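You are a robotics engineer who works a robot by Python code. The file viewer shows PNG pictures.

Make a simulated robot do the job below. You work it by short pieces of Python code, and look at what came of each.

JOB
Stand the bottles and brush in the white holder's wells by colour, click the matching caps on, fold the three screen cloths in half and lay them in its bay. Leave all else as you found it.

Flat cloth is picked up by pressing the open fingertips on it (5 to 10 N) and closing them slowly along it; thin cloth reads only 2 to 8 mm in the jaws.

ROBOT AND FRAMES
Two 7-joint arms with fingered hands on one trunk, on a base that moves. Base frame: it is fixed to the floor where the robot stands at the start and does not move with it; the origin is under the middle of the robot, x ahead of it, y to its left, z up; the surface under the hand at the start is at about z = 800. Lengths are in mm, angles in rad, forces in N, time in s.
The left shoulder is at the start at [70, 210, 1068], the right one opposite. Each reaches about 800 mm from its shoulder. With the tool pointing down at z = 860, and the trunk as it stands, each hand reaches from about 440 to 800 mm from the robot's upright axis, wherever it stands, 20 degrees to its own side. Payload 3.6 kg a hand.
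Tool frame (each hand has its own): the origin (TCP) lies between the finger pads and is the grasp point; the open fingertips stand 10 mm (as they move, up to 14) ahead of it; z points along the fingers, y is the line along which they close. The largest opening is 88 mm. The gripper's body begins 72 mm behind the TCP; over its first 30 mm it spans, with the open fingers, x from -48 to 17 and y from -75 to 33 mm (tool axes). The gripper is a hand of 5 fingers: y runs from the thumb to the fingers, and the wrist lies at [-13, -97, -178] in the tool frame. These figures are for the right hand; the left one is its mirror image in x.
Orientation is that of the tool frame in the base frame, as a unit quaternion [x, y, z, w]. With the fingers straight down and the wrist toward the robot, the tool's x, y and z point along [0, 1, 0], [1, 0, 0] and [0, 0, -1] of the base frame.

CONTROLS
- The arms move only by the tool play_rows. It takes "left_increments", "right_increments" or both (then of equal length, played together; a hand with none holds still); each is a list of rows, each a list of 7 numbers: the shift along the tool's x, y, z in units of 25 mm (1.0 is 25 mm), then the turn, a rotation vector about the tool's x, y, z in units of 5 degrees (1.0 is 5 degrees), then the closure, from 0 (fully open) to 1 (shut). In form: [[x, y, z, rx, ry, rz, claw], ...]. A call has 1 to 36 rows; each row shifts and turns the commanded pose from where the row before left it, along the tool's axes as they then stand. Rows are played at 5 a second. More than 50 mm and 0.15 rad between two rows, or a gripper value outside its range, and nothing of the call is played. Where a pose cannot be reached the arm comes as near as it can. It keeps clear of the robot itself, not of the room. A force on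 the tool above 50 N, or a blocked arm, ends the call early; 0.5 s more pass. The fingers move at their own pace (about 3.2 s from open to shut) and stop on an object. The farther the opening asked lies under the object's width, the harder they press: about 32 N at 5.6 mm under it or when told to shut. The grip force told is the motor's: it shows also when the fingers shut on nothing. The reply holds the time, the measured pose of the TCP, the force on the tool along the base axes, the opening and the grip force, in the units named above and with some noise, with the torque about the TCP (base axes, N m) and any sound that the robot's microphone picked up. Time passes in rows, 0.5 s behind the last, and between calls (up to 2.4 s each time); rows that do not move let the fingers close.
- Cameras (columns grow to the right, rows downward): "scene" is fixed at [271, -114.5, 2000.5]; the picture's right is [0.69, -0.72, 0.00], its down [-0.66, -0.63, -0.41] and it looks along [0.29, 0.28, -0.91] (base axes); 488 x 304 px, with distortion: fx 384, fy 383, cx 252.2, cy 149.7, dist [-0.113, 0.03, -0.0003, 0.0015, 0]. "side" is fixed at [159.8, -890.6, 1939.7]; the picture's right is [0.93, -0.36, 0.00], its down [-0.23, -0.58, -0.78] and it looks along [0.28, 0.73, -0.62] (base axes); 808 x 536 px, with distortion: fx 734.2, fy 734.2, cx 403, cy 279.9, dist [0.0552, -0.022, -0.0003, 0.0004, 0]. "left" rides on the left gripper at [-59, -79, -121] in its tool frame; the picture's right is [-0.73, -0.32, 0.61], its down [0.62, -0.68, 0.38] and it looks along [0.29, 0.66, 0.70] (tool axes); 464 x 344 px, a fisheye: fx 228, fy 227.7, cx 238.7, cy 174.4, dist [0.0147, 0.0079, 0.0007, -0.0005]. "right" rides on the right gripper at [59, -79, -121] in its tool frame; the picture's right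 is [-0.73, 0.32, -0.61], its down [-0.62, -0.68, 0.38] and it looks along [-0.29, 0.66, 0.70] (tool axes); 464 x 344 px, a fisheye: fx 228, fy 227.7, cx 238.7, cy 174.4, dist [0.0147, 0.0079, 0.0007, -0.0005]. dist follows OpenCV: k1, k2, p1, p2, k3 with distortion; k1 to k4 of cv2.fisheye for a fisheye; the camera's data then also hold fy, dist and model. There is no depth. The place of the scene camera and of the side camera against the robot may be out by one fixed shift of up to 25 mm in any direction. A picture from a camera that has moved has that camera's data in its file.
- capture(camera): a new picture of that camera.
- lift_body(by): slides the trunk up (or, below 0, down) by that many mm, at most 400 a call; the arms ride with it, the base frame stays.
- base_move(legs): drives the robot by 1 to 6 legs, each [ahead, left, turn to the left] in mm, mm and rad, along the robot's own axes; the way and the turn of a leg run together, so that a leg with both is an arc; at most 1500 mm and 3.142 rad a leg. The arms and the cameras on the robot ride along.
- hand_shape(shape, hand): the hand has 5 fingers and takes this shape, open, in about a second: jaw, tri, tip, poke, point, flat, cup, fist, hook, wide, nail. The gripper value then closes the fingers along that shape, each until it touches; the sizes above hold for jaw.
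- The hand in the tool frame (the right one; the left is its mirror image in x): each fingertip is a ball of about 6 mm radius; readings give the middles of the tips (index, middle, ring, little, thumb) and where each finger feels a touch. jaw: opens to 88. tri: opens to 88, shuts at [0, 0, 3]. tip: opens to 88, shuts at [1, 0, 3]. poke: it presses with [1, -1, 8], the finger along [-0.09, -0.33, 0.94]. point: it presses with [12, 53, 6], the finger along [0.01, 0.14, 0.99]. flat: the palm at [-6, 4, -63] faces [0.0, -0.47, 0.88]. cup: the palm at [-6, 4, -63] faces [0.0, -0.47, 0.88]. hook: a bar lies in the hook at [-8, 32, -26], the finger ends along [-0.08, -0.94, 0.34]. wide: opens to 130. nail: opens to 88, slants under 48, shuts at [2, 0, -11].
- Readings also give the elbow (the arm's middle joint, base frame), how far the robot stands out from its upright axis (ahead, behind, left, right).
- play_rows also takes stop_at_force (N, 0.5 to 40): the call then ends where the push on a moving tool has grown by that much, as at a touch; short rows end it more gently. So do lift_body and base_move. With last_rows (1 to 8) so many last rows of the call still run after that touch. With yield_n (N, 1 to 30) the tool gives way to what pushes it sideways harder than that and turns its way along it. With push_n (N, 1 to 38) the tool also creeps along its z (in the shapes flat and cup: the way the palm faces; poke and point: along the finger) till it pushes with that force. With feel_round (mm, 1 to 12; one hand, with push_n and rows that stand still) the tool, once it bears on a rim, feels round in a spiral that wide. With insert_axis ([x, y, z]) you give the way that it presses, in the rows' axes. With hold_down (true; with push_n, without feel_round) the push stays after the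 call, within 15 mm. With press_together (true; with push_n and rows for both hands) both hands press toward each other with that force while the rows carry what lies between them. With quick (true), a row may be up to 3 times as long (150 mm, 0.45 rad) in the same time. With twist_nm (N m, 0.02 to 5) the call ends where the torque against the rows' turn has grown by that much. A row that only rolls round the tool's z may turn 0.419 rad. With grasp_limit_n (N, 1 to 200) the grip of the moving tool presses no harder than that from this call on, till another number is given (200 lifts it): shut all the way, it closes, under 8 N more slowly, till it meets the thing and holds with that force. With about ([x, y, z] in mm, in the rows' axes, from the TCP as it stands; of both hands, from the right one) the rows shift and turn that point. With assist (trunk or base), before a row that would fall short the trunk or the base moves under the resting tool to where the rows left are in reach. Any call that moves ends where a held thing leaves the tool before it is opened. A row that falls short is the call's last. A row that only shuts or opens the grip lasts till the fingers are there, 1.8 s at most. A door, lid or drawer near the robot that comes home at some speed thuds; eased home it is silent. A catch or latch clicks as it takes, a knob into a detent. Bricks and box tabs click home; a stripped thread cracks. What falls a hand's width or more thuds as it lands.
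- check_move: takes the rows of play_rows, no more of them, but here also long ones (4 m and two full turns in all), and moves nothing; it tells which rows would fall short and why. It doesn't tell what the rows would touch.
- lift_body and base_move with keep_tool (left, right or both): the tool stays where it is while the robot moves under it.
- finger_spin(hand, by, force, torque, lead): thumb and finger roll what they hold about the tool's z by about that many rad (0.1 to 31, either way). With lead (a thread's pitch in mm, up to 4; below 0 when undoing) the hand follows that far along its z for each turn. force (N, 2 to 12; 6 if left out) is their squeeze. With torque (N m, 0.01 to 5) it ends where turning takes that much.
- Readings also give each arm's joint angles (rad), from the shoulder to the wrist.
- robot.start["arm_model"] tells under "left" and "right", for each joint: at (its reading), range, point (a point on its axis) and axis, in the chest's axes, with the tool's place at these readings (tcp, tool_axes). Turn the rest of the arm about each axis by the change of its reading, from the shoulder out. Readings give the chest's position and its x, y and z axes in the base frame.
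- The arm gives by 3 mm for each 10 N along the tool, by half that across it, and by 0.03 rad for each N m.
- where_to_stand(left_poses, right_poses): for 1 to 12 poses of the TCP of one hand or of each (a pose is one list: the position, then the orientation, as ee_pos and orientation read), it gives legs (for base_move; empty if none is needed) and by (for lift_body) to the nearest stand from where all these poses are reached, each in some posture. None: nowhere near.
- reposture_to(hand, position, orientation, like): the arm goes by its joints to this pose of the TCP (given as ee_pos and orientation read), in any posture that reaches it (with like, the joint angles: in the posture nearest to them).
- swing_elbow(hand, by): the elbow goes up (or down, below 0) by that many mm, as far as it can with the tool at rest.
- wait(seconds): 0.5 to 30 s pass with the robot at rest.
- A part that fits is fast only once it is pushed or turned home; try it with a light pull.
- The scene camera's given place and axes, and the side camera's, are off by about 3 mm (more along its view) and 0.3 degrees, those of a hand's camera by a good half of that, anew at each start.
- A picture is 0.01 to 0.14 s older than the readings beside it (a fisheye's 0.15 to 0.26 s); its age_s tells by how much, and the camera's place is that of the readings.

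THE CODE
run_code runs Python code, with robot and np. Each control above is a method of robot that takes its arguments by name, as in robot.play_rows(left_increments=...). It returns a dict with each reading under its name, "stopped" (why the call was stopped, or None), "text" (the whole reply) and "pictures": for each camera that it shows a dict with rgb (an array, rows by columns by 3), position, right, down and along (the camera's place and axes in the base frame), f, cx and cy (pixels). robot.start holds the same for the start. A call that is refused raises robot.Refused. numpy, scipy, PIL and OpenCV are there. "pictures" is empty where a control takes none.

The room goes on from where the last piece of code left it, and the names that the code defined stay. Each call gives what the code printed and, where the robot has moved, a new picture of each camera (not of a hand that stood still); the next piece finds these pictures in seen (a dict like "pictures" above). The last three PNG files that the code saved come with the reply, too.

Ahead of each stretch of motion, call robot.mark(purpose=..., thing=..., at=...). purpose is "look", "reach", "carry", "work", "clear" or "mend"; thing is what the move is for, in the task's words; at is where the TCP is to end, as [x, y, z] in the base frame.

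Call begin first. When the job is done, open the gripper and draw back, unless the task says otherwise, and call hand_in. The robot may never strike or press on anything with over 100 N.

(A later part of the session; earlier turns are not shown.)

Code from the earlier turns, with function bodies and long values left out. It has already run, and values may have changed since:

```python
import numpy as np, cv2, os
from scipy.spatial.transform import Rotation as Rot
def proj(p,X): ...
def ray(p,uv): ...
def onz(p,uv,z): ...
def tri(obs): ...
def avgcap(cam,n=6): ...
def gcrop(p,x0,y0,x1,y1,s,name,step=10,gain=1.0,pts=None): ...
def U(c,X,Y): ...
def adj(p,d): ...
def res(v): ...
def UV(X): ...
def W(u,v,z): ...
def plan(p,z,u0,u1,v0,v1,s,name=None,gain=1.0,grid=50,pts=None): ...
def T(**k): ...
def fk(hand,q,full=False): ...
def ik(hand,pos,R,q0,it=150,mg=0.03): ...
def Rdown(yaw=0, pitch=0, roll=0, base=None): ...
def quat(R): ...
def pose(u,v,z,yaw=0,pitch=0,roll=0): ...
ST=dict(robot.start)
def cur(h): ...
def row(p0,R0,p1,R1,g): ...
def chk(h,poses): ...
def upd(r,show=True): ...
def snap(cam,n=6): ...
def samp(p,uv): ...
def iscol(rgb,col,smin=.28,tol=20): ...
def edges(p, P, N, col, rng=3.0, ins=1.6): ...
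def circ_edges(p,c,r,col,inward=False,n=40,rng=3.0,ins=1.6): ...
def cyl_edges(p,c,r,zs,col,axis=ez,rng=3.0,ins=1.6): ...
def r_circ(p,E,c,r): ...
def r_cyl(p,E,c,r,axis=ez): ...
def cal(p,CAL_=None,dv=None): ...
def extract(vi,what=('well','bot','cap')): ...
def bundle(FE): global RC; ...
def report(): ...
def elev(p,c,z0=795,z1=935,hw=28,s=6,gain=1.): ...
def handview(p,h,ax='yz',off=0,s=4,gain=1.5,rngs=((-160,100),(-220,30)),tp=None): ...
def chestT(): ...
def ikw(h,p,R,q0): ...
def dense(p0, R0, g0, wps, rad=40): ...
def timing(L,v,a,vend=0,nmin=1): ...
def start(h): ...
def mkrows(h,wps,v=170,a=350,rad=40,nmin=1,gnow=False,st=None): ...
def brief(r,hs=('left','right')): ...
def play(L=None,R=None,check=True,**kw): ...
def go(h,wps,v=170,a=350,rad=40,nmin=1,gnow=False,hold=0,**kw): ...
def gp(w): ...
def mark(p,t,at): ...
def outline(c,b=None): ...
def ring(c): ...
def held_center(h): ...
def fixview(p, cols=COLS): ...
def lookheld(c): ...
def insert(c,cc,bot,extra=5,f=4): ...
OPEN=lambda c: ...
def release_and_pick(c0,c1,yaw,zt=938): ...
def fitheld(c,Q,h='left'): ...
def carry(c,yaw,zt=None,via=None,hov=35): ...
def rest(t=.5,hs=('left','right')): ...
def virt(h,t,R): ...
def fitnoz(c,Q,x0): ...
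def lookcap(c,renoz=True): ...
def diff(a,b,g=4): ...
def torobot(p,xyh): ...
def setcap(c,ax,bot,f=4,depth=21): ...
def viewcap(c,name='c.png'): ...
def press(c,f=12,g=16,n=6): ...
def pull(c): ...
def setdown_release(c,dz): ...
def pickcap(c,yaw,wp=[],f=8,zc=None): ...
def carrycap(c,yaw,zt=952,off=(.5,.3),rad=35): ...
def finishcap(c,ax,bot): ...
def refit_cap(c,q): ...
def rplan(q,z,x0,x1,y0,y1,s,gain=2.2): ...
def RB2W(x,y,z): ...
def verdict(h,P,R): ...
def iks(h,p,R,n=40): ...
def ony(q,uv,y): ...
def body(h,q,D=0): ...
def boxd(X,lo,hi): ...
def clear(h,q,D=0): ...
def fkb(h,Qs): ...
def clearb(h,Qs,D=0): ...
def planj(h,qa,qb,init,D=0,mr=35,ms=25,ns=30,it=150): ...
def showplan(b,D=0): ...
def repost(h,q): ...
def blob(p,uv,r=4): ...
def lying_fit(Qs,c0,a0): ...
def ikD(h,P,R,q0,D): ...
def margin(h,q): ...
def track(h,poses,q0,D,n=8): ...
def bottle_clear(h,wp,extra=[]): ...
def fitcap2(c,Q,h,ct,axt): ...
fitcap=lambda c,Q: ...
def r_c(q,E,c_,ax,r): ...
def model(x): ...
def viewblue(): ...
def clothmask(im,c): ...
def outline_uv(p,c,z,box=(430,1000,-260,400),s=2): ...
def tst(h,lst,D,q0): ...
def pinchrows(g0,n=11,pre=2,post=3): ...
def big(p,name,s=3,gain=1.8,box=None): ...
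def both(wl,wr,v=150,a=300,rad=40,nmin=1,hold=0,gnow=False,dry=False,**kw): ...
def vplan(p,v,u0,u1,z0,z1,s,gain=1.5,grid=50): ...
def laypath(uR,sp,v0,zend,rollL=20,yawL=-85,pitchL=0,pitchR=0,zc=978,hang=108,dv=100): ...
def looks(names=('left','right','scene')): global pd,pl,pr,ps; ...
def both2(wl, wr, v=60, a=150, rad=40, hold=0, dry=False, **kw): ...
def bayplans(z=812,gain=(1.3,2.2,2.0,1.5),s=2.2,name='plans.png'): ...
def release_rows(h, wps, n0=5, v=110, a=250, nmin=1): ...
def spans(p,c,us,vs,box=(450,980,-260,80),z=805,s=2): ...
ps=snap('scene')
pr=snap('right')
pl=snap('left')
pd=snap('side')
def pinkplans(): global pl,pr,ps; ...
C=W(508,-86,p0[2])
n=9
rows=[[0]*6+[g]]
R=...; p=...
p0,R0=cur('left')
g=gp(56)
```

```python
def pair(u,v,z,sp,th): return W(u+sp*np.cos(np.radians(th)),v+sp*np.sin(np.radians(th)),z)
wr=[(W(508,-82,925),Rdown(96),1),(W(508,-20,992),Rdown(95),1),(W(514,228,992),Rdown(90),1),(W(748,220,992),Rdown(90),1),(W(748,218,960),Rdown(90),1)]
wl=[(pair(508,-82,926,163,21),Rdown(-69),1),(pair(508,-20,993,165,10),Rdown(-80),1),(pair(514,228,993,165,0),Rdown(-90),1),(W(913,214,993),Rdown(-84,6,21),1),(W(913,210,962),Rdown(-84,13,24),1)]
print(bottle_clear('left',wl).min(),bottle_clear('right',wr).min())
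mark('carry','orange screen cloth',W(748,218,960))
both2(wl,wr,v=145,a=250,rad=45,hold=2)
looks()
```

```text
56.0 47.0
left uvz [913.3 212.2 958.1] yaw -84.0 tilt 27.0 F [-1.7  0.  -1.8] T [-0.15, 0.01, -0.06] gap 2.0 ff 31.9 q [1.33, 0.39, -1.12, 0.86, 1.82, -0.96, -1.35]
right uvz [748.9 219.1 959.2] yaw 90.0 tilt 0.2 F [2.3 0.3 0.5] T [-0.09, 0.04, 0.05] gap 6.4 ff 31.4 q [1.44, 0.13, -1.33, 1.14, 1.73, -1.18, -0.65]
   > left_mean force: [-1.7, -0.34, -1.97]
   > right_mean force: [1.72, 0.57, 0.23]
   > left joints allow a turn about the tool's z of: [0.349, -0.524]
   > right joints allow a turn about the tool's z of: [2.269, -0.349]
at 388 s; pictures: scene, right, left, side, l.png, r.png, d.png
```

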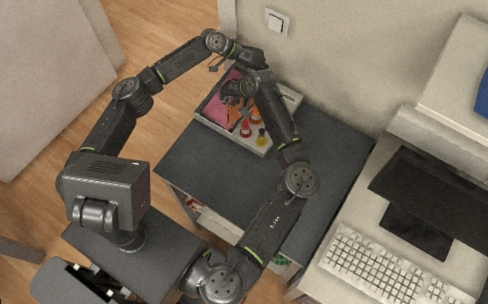

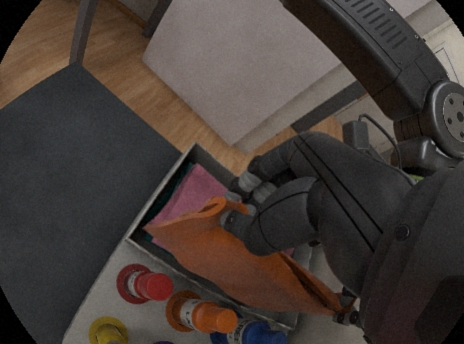

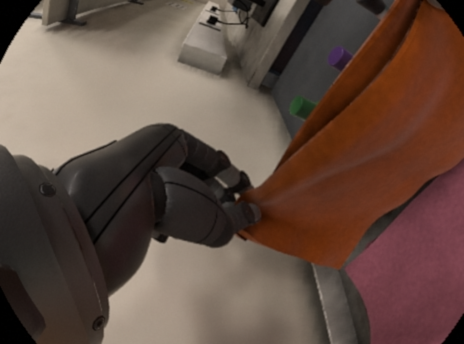

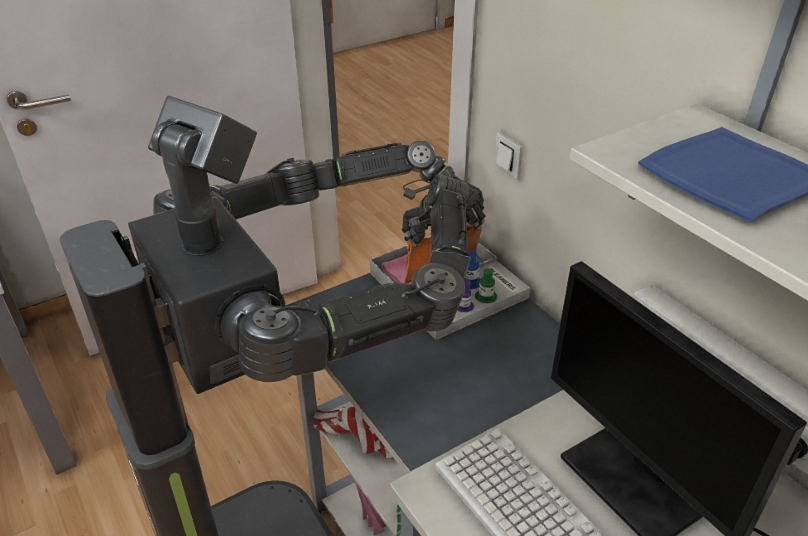

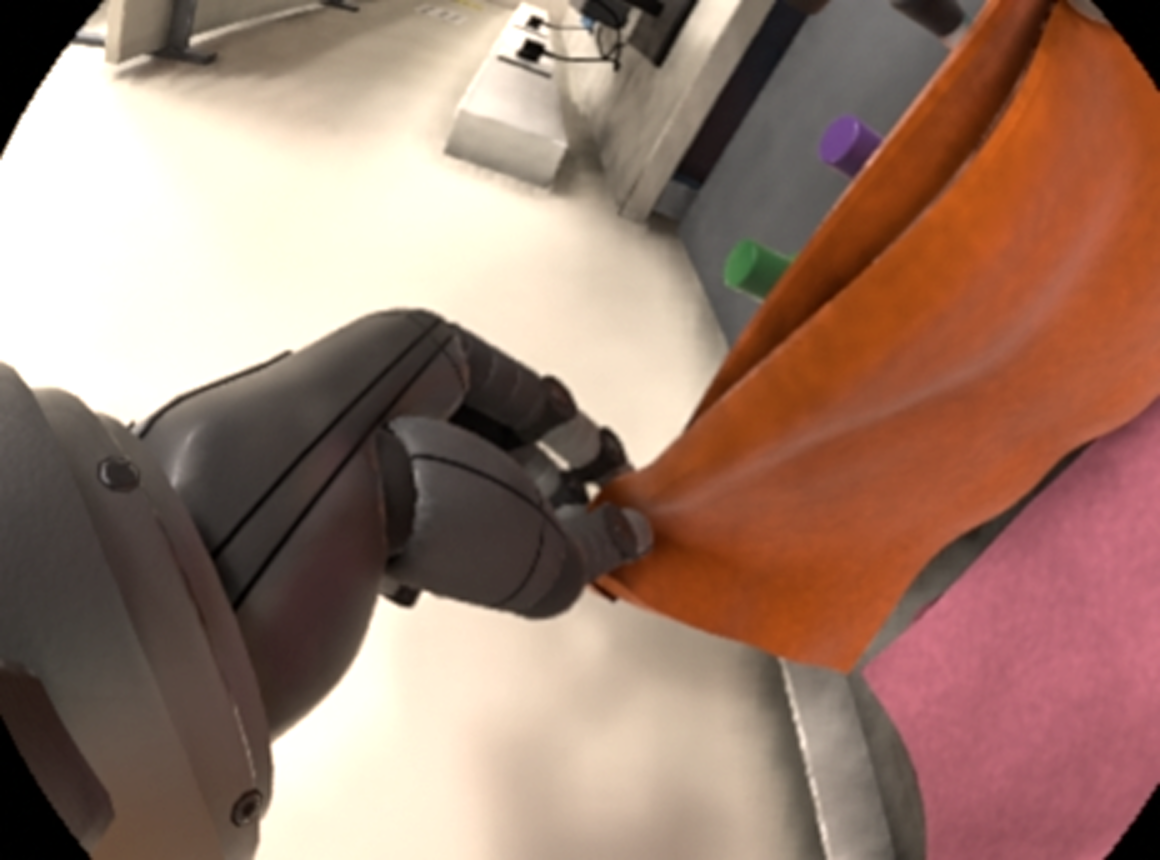

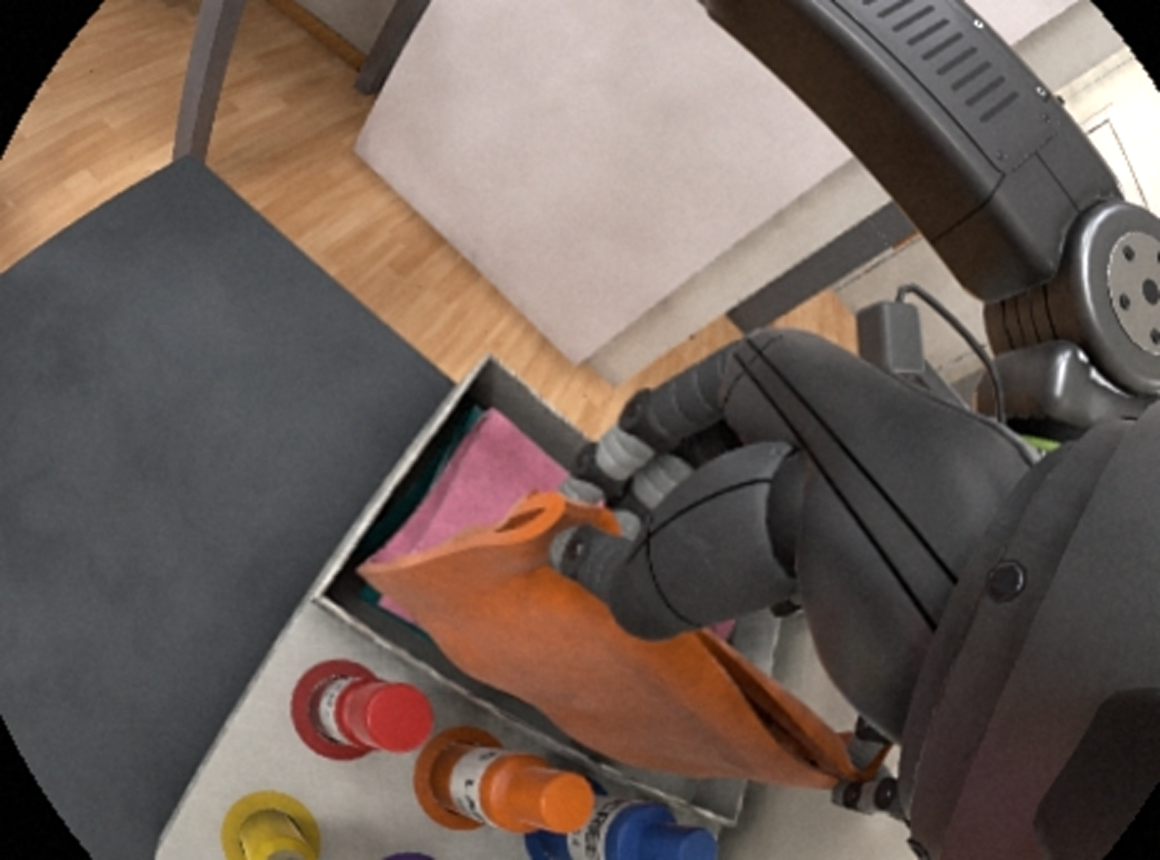

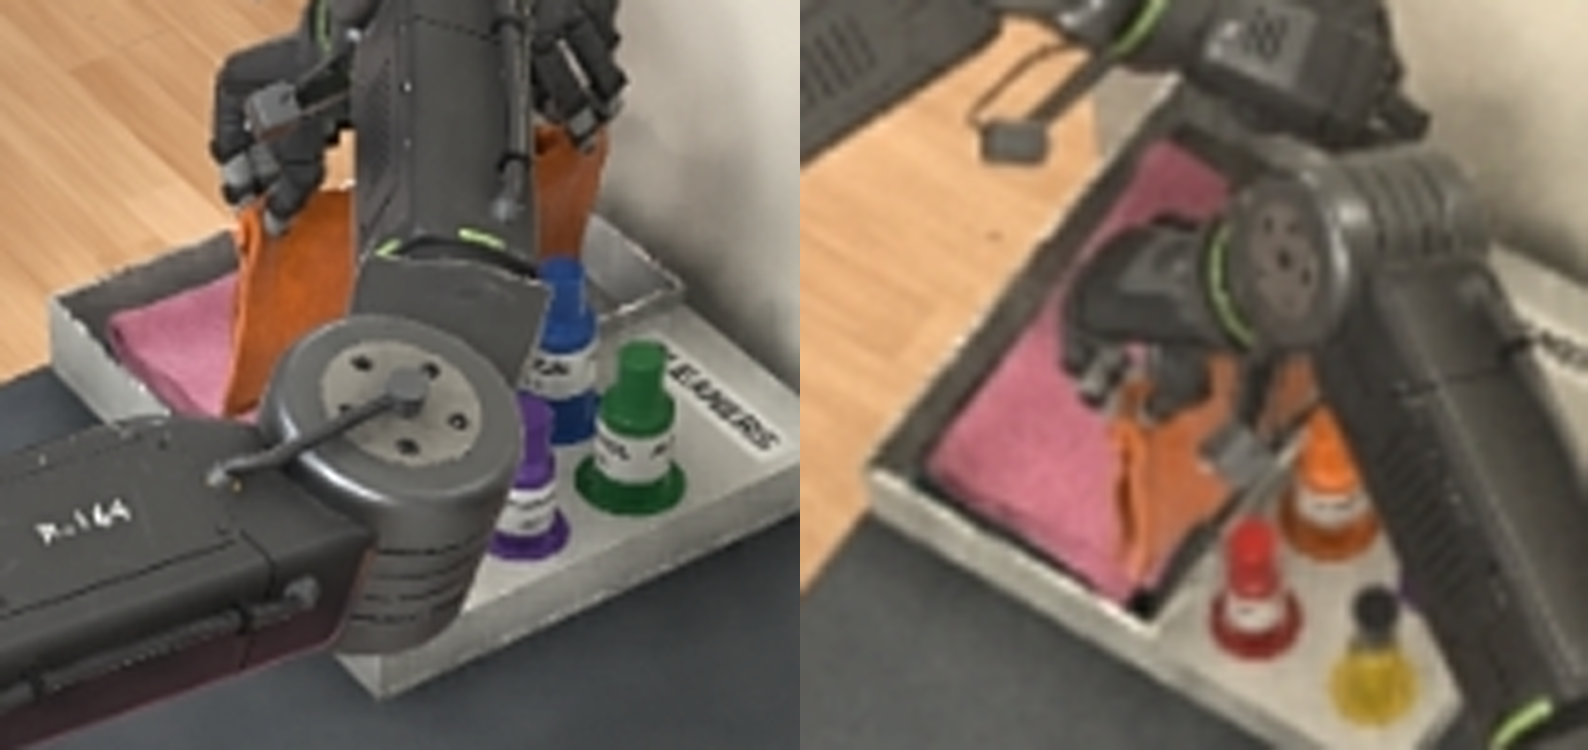

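```python
print(ST['left_fingertips'],ST['right_fingertips'])
ql=cal(pl);qs=cal(ps);qr=cal(pr);qd=cal(pd)
for z in(840,850,860,870):
    print(z,[UV(onz(ql,np.array(k)/2.5-.3,z)[0]).round().tolist() for k in[(848,674),(930,560),(1000,510),(1090,442)]],'dist',np.linalg.norm(onz(ql,np.array((848,674))/2.5-.3,z)[0]-cur('left')[0]).round(),[UV(onz(qr,np.array(k)/2.5-.3,z)[0]).round().tolist() for k in[(358,570),(460,670),(600,750)]])
X,e=tri([(qr,np.array((358,570))/2.5-.3),(qd,np.array([224/5+360-.4,416/5+200-.4]))]);print(UV(X),e.round(1))
big(pl,'l.png',5,2.2,(200,0,464,280));big(pr,'r.png',6,2.4,(130,170,390,344));
```

```text
[[-7.9, 11.3, 4.4], [8.1, 4.4, 1.7], [21.2, -3.6, -54.9], [30.5, -5.4, -58.6], [-3.6, -0.9, -0.4]] [[7.6, 10.7, 2.6], [-8.5, 7.3, 2.5], [-20.3, -2.9, -55.3], [-31.0, -5.3, -59.3], [1.5, -2.1, 0.2]]
840 [[944.0, 235.0, 840.0], [892.0, 215.0, 840.0], [859.0, 217.0, 840.0], [821.0, 220.0, 840.0]] dist 124.0 [[716.0, 216.0, 840.0], [778.0, 204.0, 840.0], [865.0, 203.0, 840.0]]
850 [[936.0, 238.0, 850.0], [887.0, 219.0, 850.0], [856.0, 221.0, 850.0], [820.0, 224.0, 850.0]] dist 114.0 [[715.0, 213.0, 850.0], [775.0, 201.0, 850.0], [858.0, 201.0, 850.0]]
860 [[929.0, 242.0, 860.0], [882.0, 224.0, 860.0], [853.0, 225.0, 860.0], [819.0, 228.0, 860.0]] dist 104.0 [[713.0, 210.0, 860.0], [771.0, 199.0, 860.0], [851.0, 198.0, 860.0]]
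870 [[921.0, 245.0, 870.0], [877.0, 228.0, 870.0], [850.0, 230.0, 870.0], [818.0, 232.0, 870.0]] dist 94.0 [[712.0, 207.0, 870.0], [767.0, 196.0, 870.0], [844.0, 195.0, 870.0]]
[712.6 207.3 867.9] [ 0.   0.1 -0.1 -0. ]
at 388 s; pictures: l.png, r.png
```

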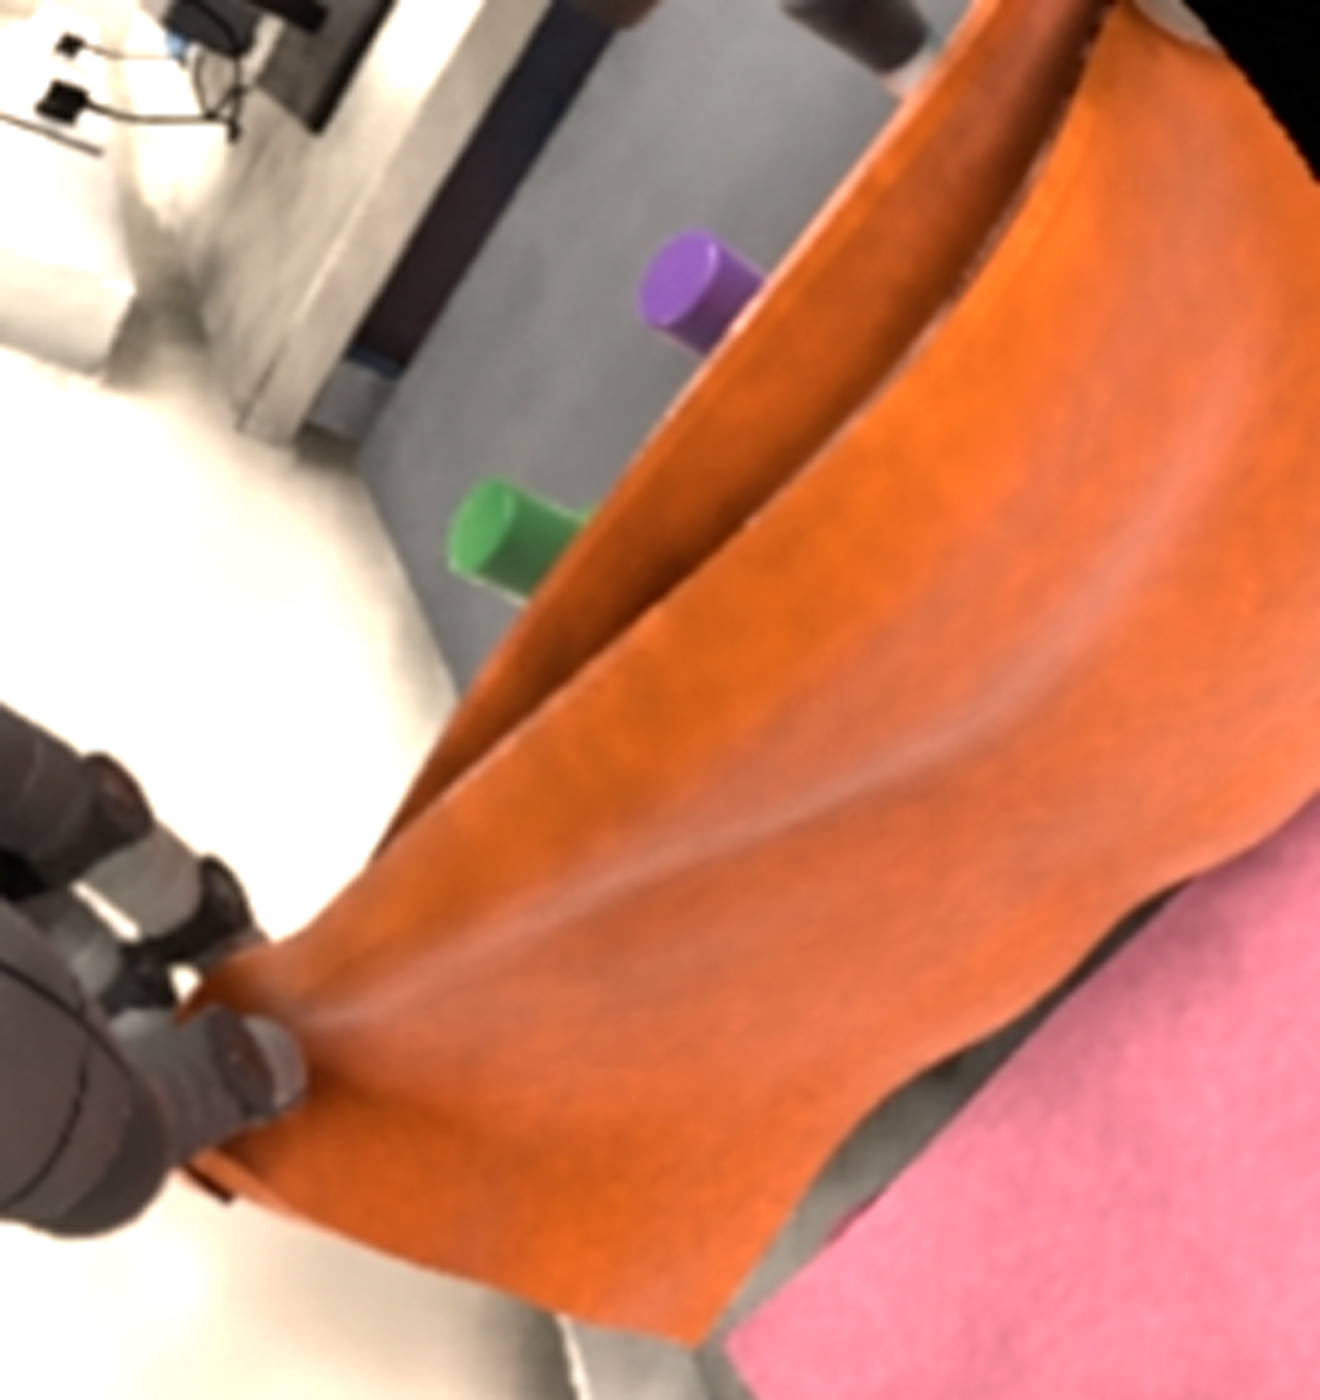

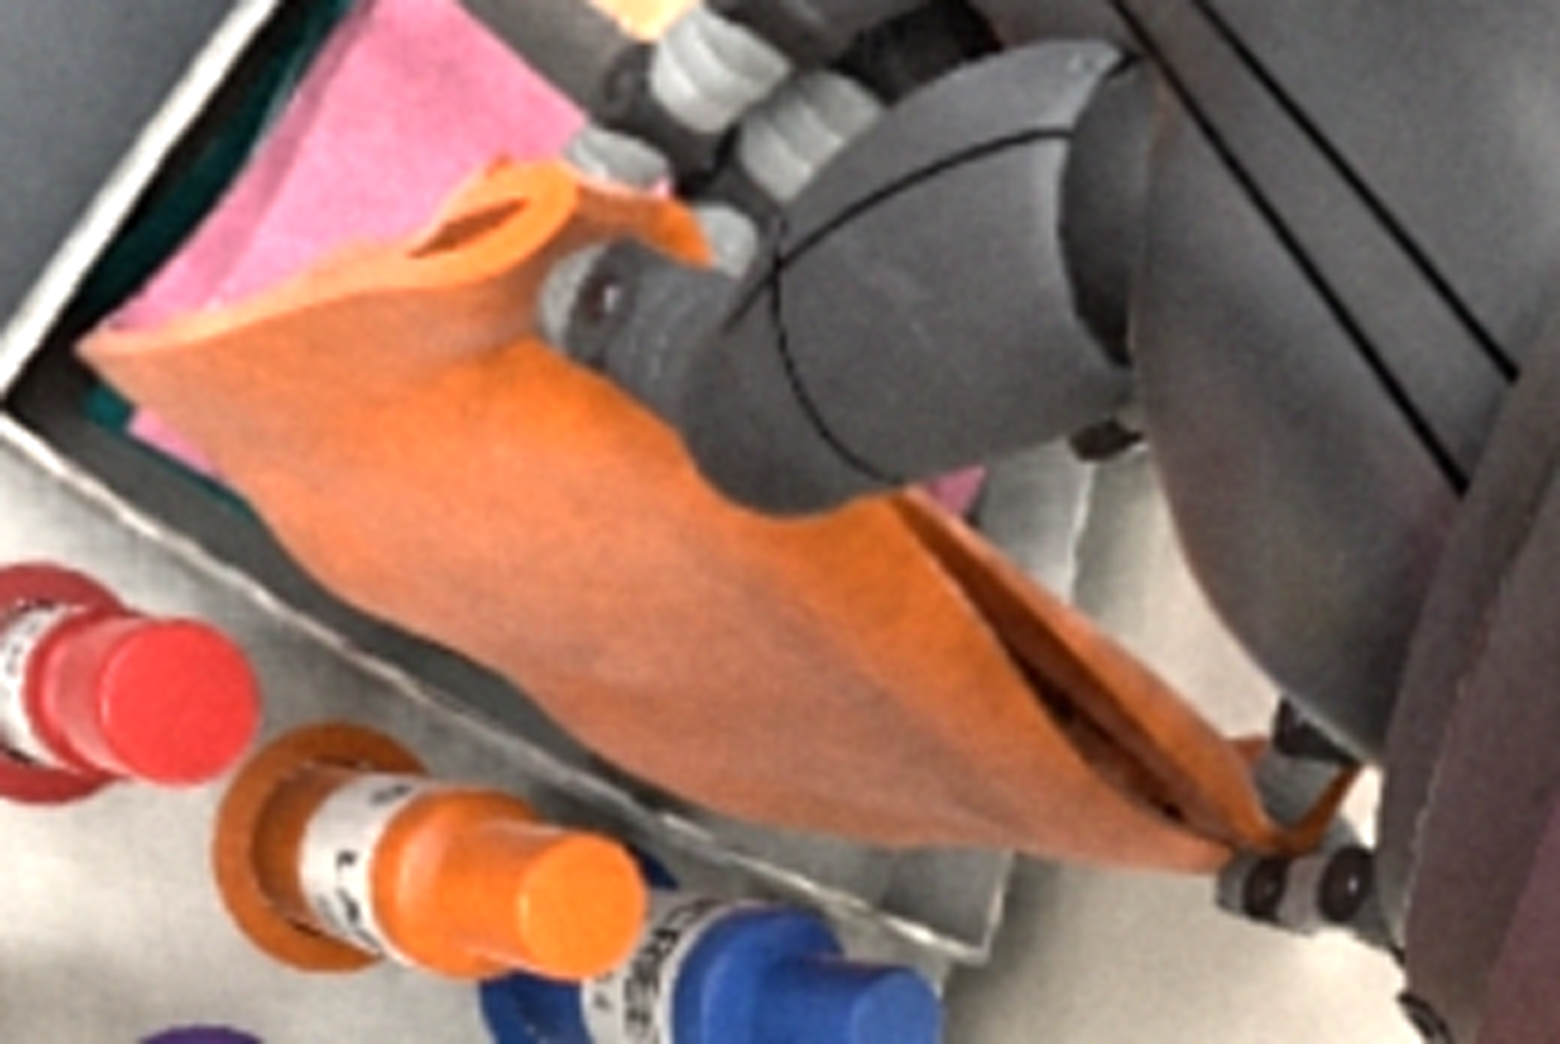

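```python
mark('work','orange screen cloth',W(899,212,958))
go('left',[(W(899,212,958),Rdown(-85,12,15),1)],v=60,a=200,hold=2)
looks()
```

```text
left uvz [898.3 209.9 957.5] yaw -84.8 tilt 19.1 F [ 0.1  0.4 -2.1] T [-0.22, -0.04, -0.05] gap 2.0 ff 32.3 q [1.38, 0.32, -1.1, 0.69, 1.87, -1.14, -1.36]
   > left_mean force: [0.32, 0.11, -1.97]
   > right_mean force: [-0.33, 0.46, 0.28]
   > left joints allow a turn about the tool's z of: [0.175, -0.698]
at 391 s; pictures: scene, left, side, l.png, r.png, d.png
```

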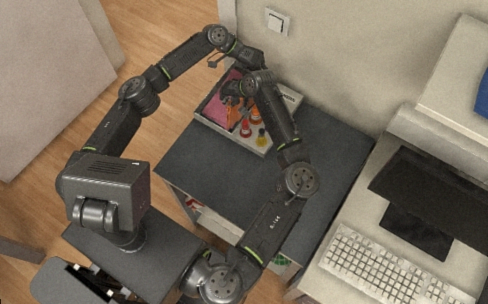

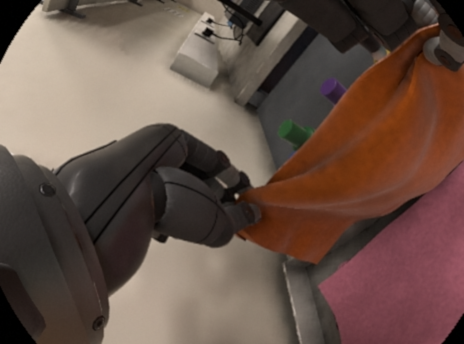

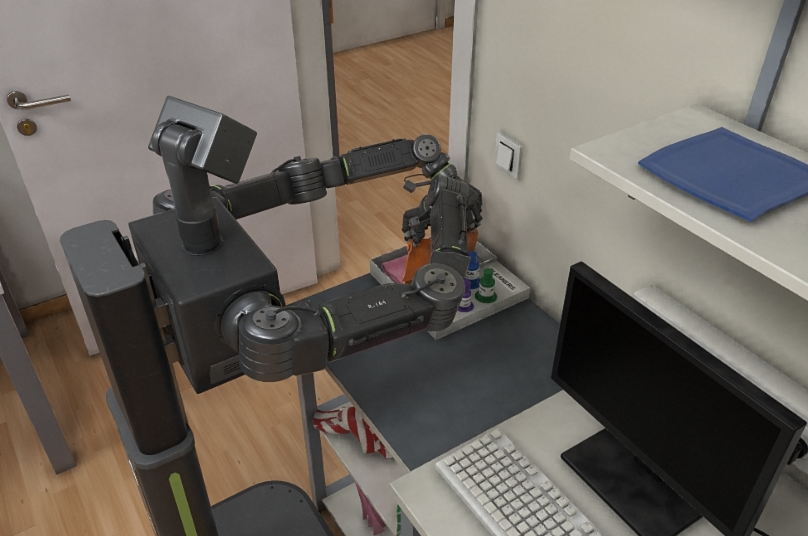

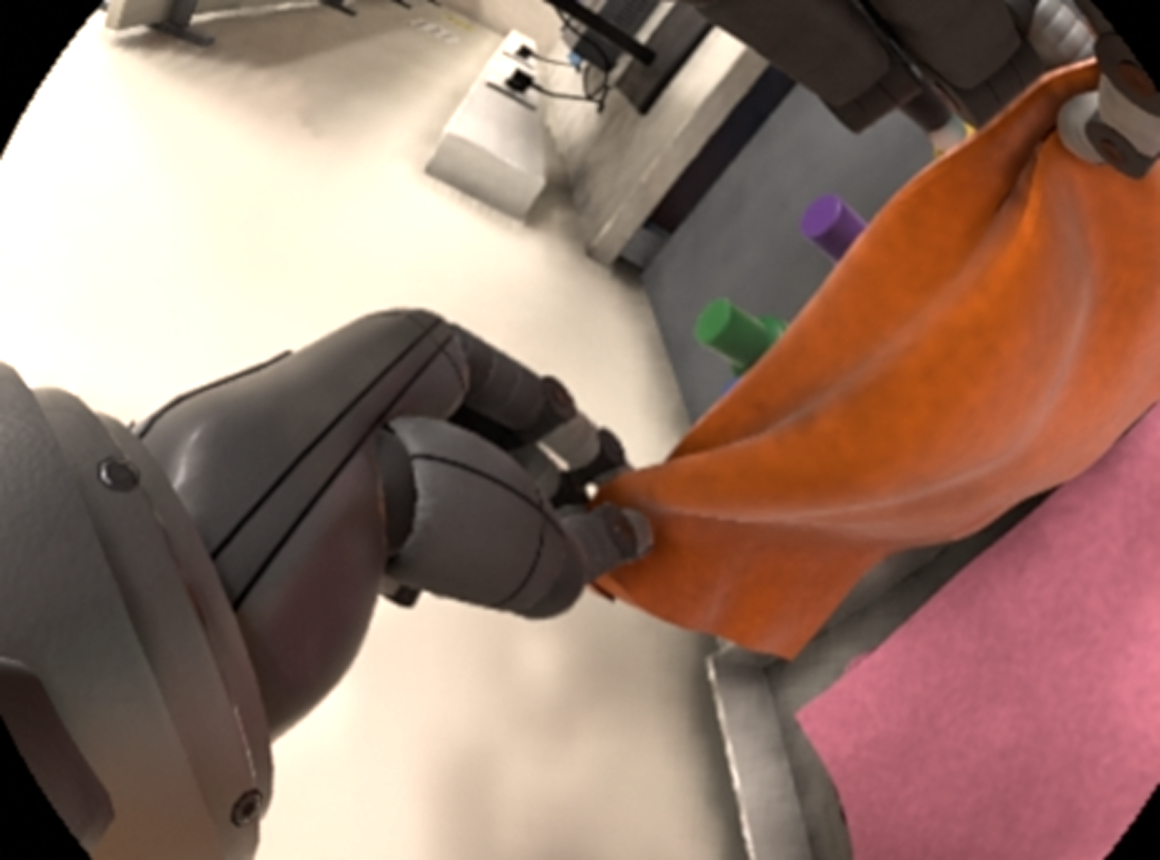

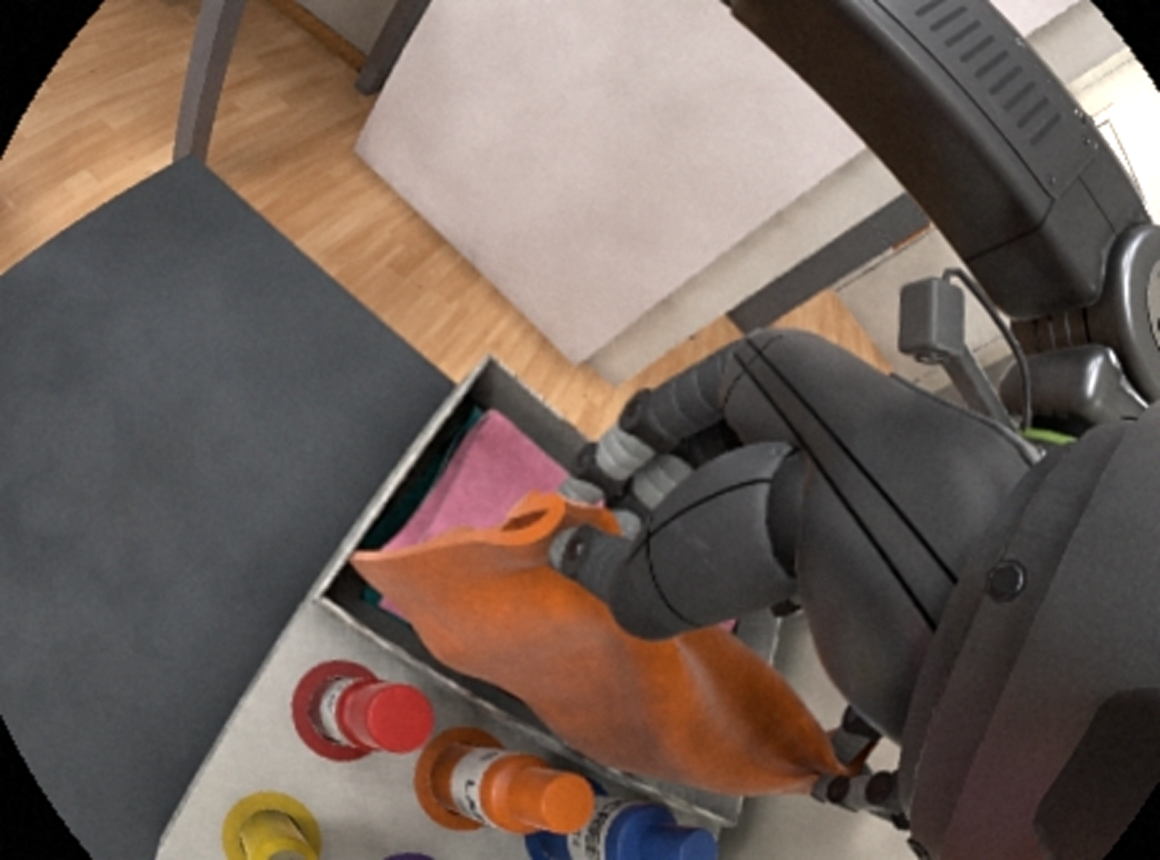

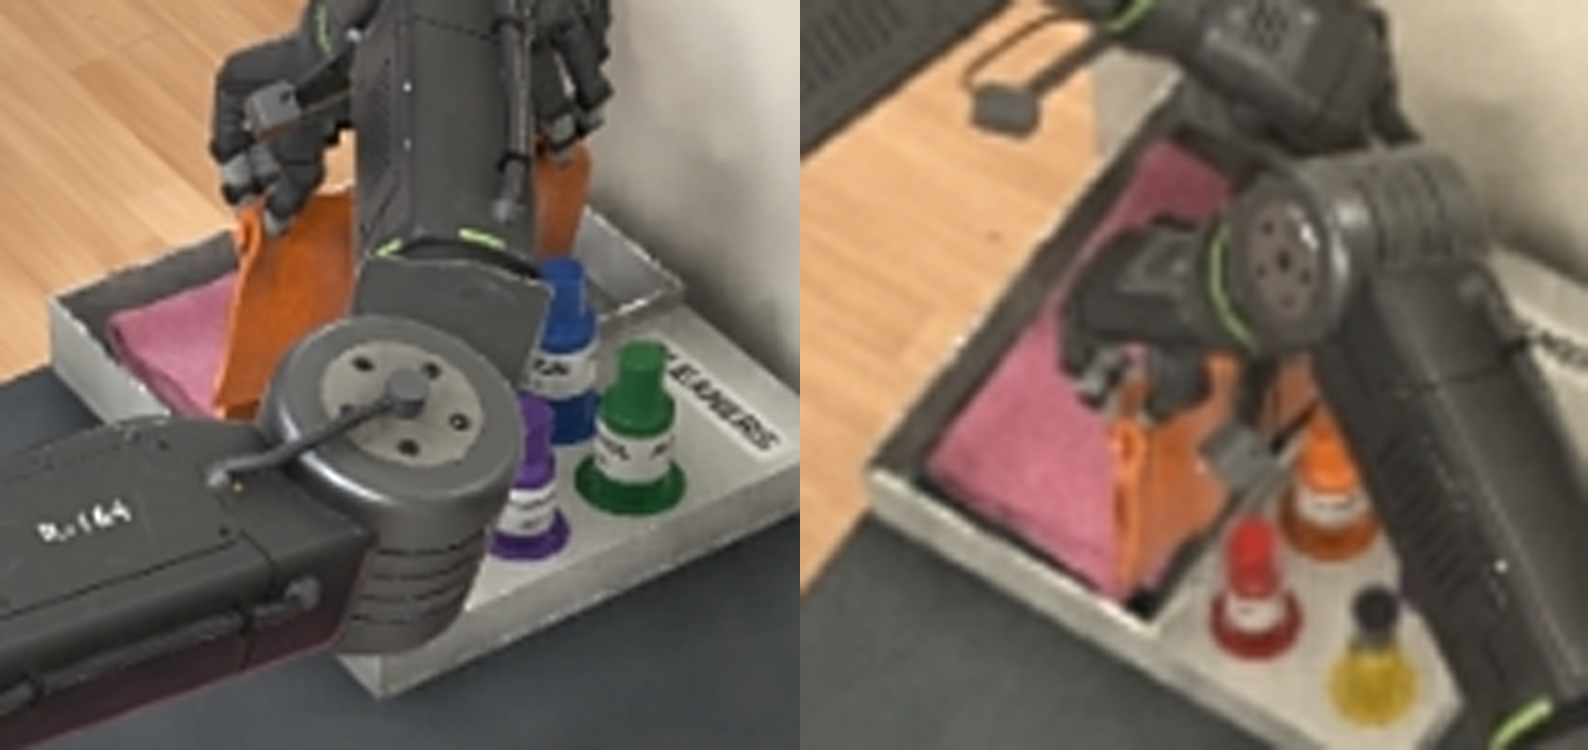

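```python
uR=756;uL=914
wl=[(W(uL,199,950),Rdown(-84,17,23),1),(W(uL,202,939),Rdown(-84,19,25),1),(W(uL,228,935),Rdown(-84,19,26),1),(W(uL,258,926),Rdown(-84,18,27),1),(W(uL,286,906),Rdown(-84,15,27),1),(W(uL,307,878),Rdown(-84,11,27),1),(W(uL,316,851),Rdown(-84,7,27),1)]
wr=[(W(uR,214,947),Rdown(89),1),(W(uR,215,933),Rdown(88),1),(W(uR,233,928),Rdown(88,-1),1),(W(uR,259,920),Rdown(87,-2),1),(W(uR,286,901),Rdown(86,-3),1),(W(uR,307,875),Rdown(85,-4),1),(W(uR,316,848),Rdown(84,-4),1)]
print(bottle_clear('left',wl).min(),bottle_clear('right',wr).min())
mark('carry','orange screen cloth',W(uR,316,848))
both2(wl,wr,v=55,a=120,rad=6,hold=2)
looks();bayplans(z=832,s=2.0,gain=(1.3,2,1.8,1.4));big(pl,'l.png',2.5,1.6);
```

```text
41.0 26.0
left uvz [914.  316.5 851.1] yaw -84.3 tilt 27.8 F [ 0.2 -0.4 -1.8] T [-0.18, -0.07, -0.03] gap 1.5 ff 31.8 q [1.16, 0.44, -1.0, 0.66, 1.81, -0.98, -1.73]
right uvz [757.6 316.8 847.5] yaw 84.3 tilt 3.9 F [ 0.3 -0.5  0.9] T [0.05, 0.06, 0.05] gap 6.4 ff 31.6 q [1.33, -0.35, -1.46, 0.45, 1.71, -1.02, -0.81]
   > left_mean force: [0.14, -0.52, -1.88]
   > right_mean force: [0.49, -0.21, 1.11]
   > left joints allow a turn about the tool's z of: [0.175, -0.524]
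   > right joints allow a turn about the tool's z of: [1.396, 0.0]
at 396 s; pictures: scene, right, left, side, d.png, plans.png, l.png
```

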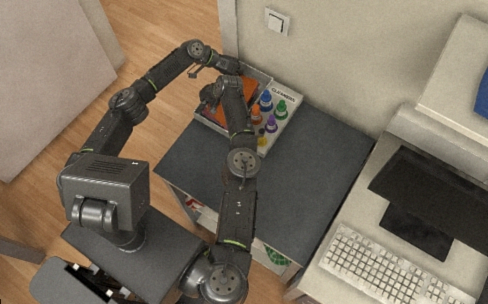

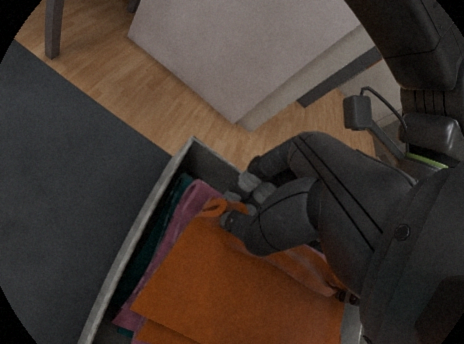

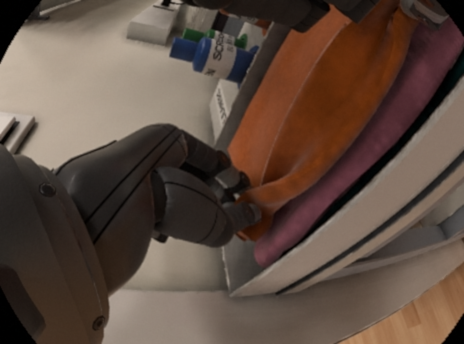

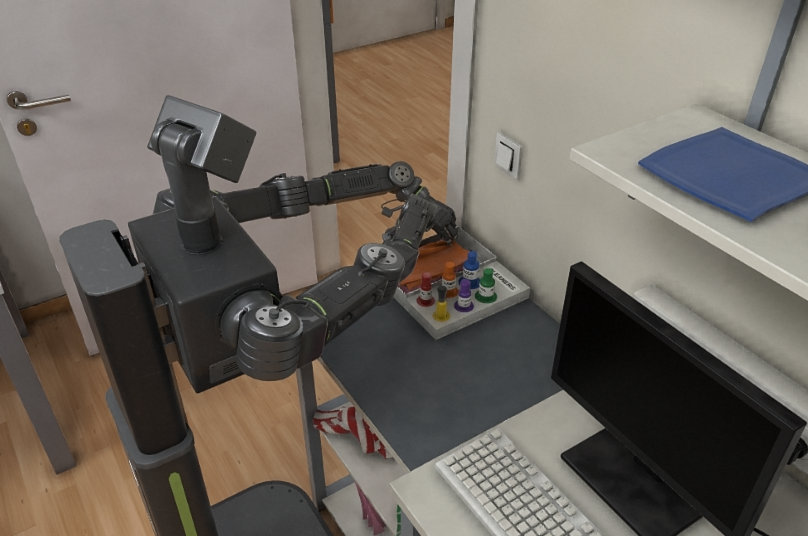

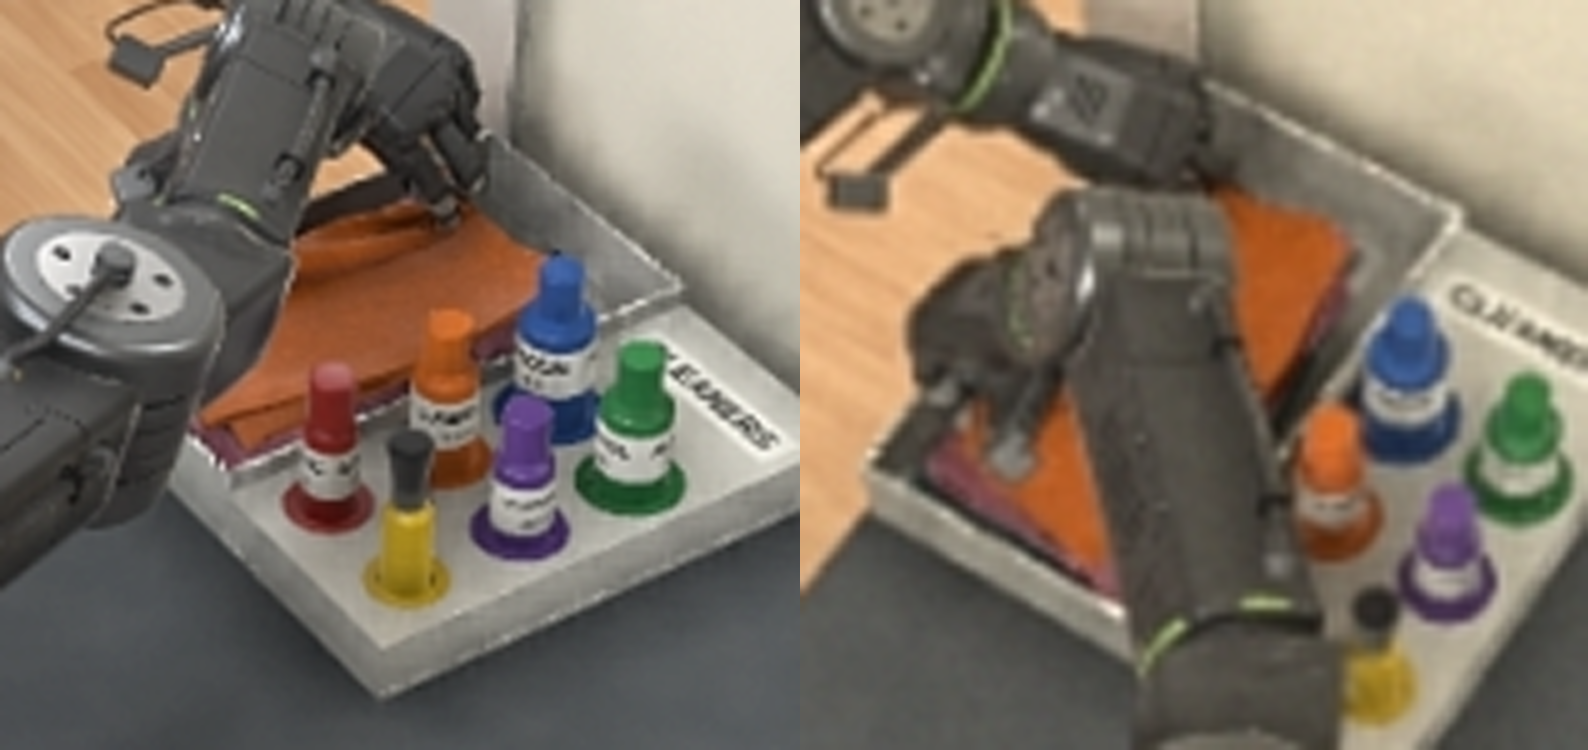

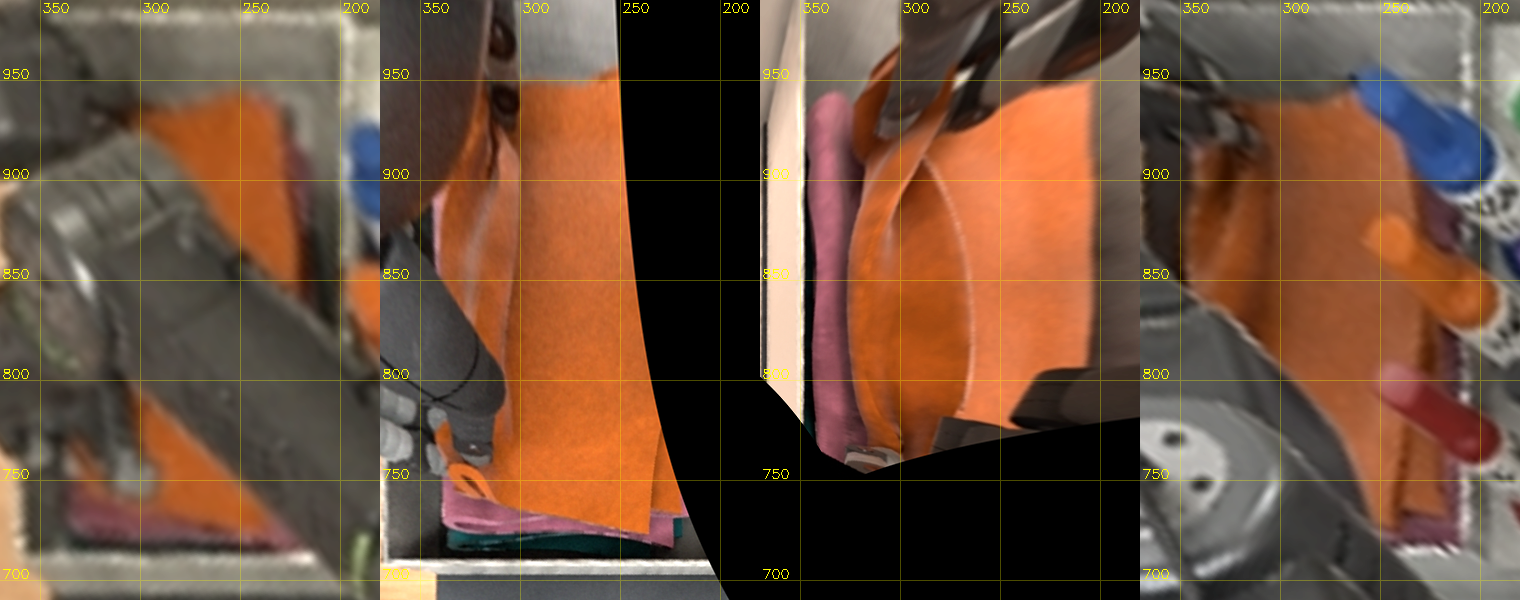

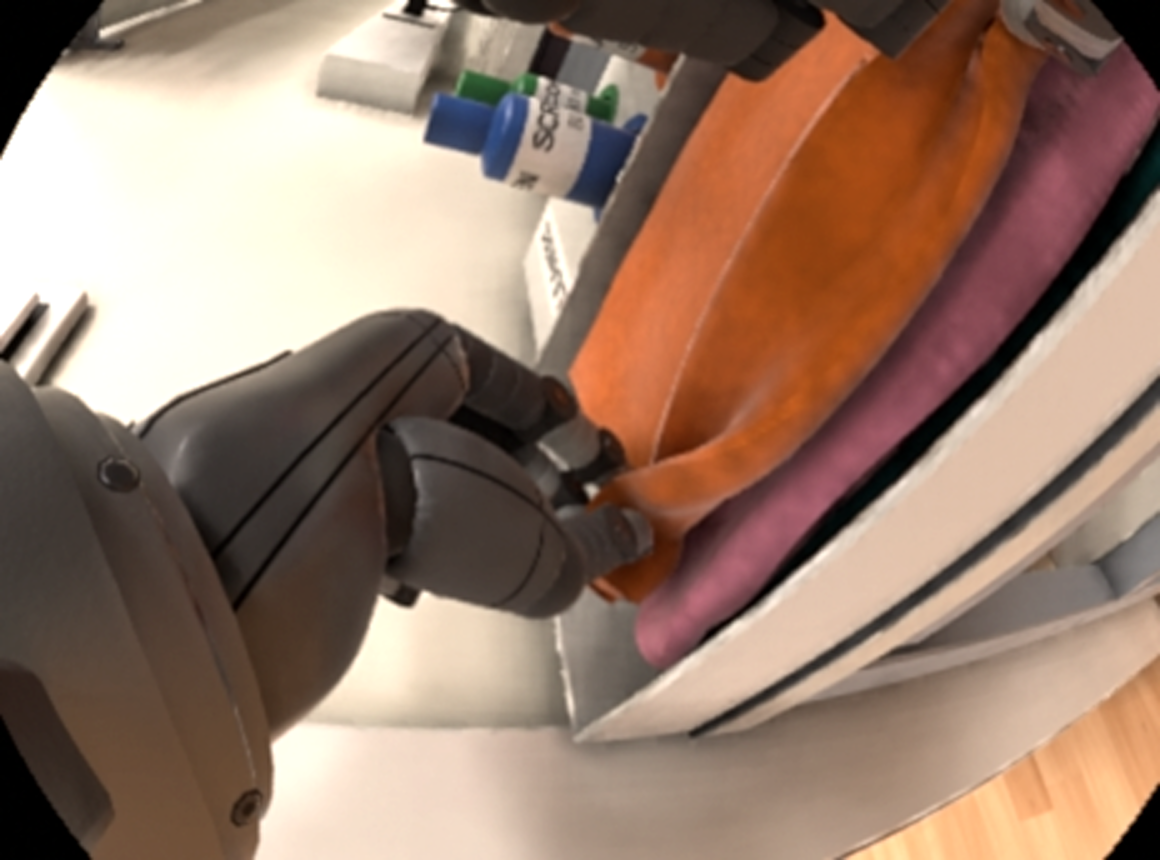

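```python
g=gp(28)
wl=[(W(914,316,854),Rdown(-84,4,27),g),(W(911,316,888),Rdown(-84,0,26),gp(36)),(W(880,298,945),Rdown(-84,0,20),gp(45))]
wr=[(W(755,315,851),Rdown(85,-2),g),(W(752,315,888),Rdown(87,-1),gp(36)),(W(725,290,945),Rdown(90,0),gp(45))]
Lr=release_rows('left',wl,6);Rr=release_rows('right',wr,6)
mark('clear','orange screen cloth',W(725,290,945))
play(L=Lr,R=Rr);rest(.5)
looks();bayplans(z=836,s=2.0,gain=(1.3,1.6,1.6,1.4));big(pl,'l.png',4,1.8,(200,20,464,320));big(pr,'r.png',5,2.2,(90,160,350,344));
```

```text
left uvz [880.8 297.4 944.9] yaw -83.8 tilt 20.3 F [-0.1  0.3 -2. ] T [-0.2, -0.07, -0.02] gap 43.5 ff 0.1 q [1.35, 0.56, -1.16, 1.01, 1.7, -1.13, -1.26]
right uvz [723.1 288.1 945.6] yaw 89.3 tilt 0.4 F [-1.   0.1  0.5] T [-0.04, -0.11, -0.08] gap 44.1 ff 0.1 q [1.47, -0.02, -1.44, 1.09, 1.72, -1.07, -0.54]
   > left joints allow a turn about the tool's z of: [0.349, -1.222]
   > right joints allow a turn about the tool's z of: [1.92, -0.524]
left uvz [880.6 297.5 944.7] yaw -83.8 tilt 20.3 F [-0.  -0.2 -2.4] T [-0.14, -0.07, -0.01] gap 43.5 ff 0.0 q [1.34, 0.56, -1.16, 1.01, 1.7, -1.13, -1.26]
right uvz [723.2 288.  945.6] yaw 89.3 tilt 0.4 F [-0.5  0.3  0.1] T [-0.05, -0.06, -0.05] gap 44.1 ff 0.1 q [1.47, -0.02, -1.44, 1.09, 1.72, -1.07, -0.54]
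   > left_mean force: [-0.2, -0.08, -2.32]
   > right_mean force: [-0.51, 0.07, 0.13]
at 401 s; pictures: scene, right, left, side, plans.png, l.png, r.png
```

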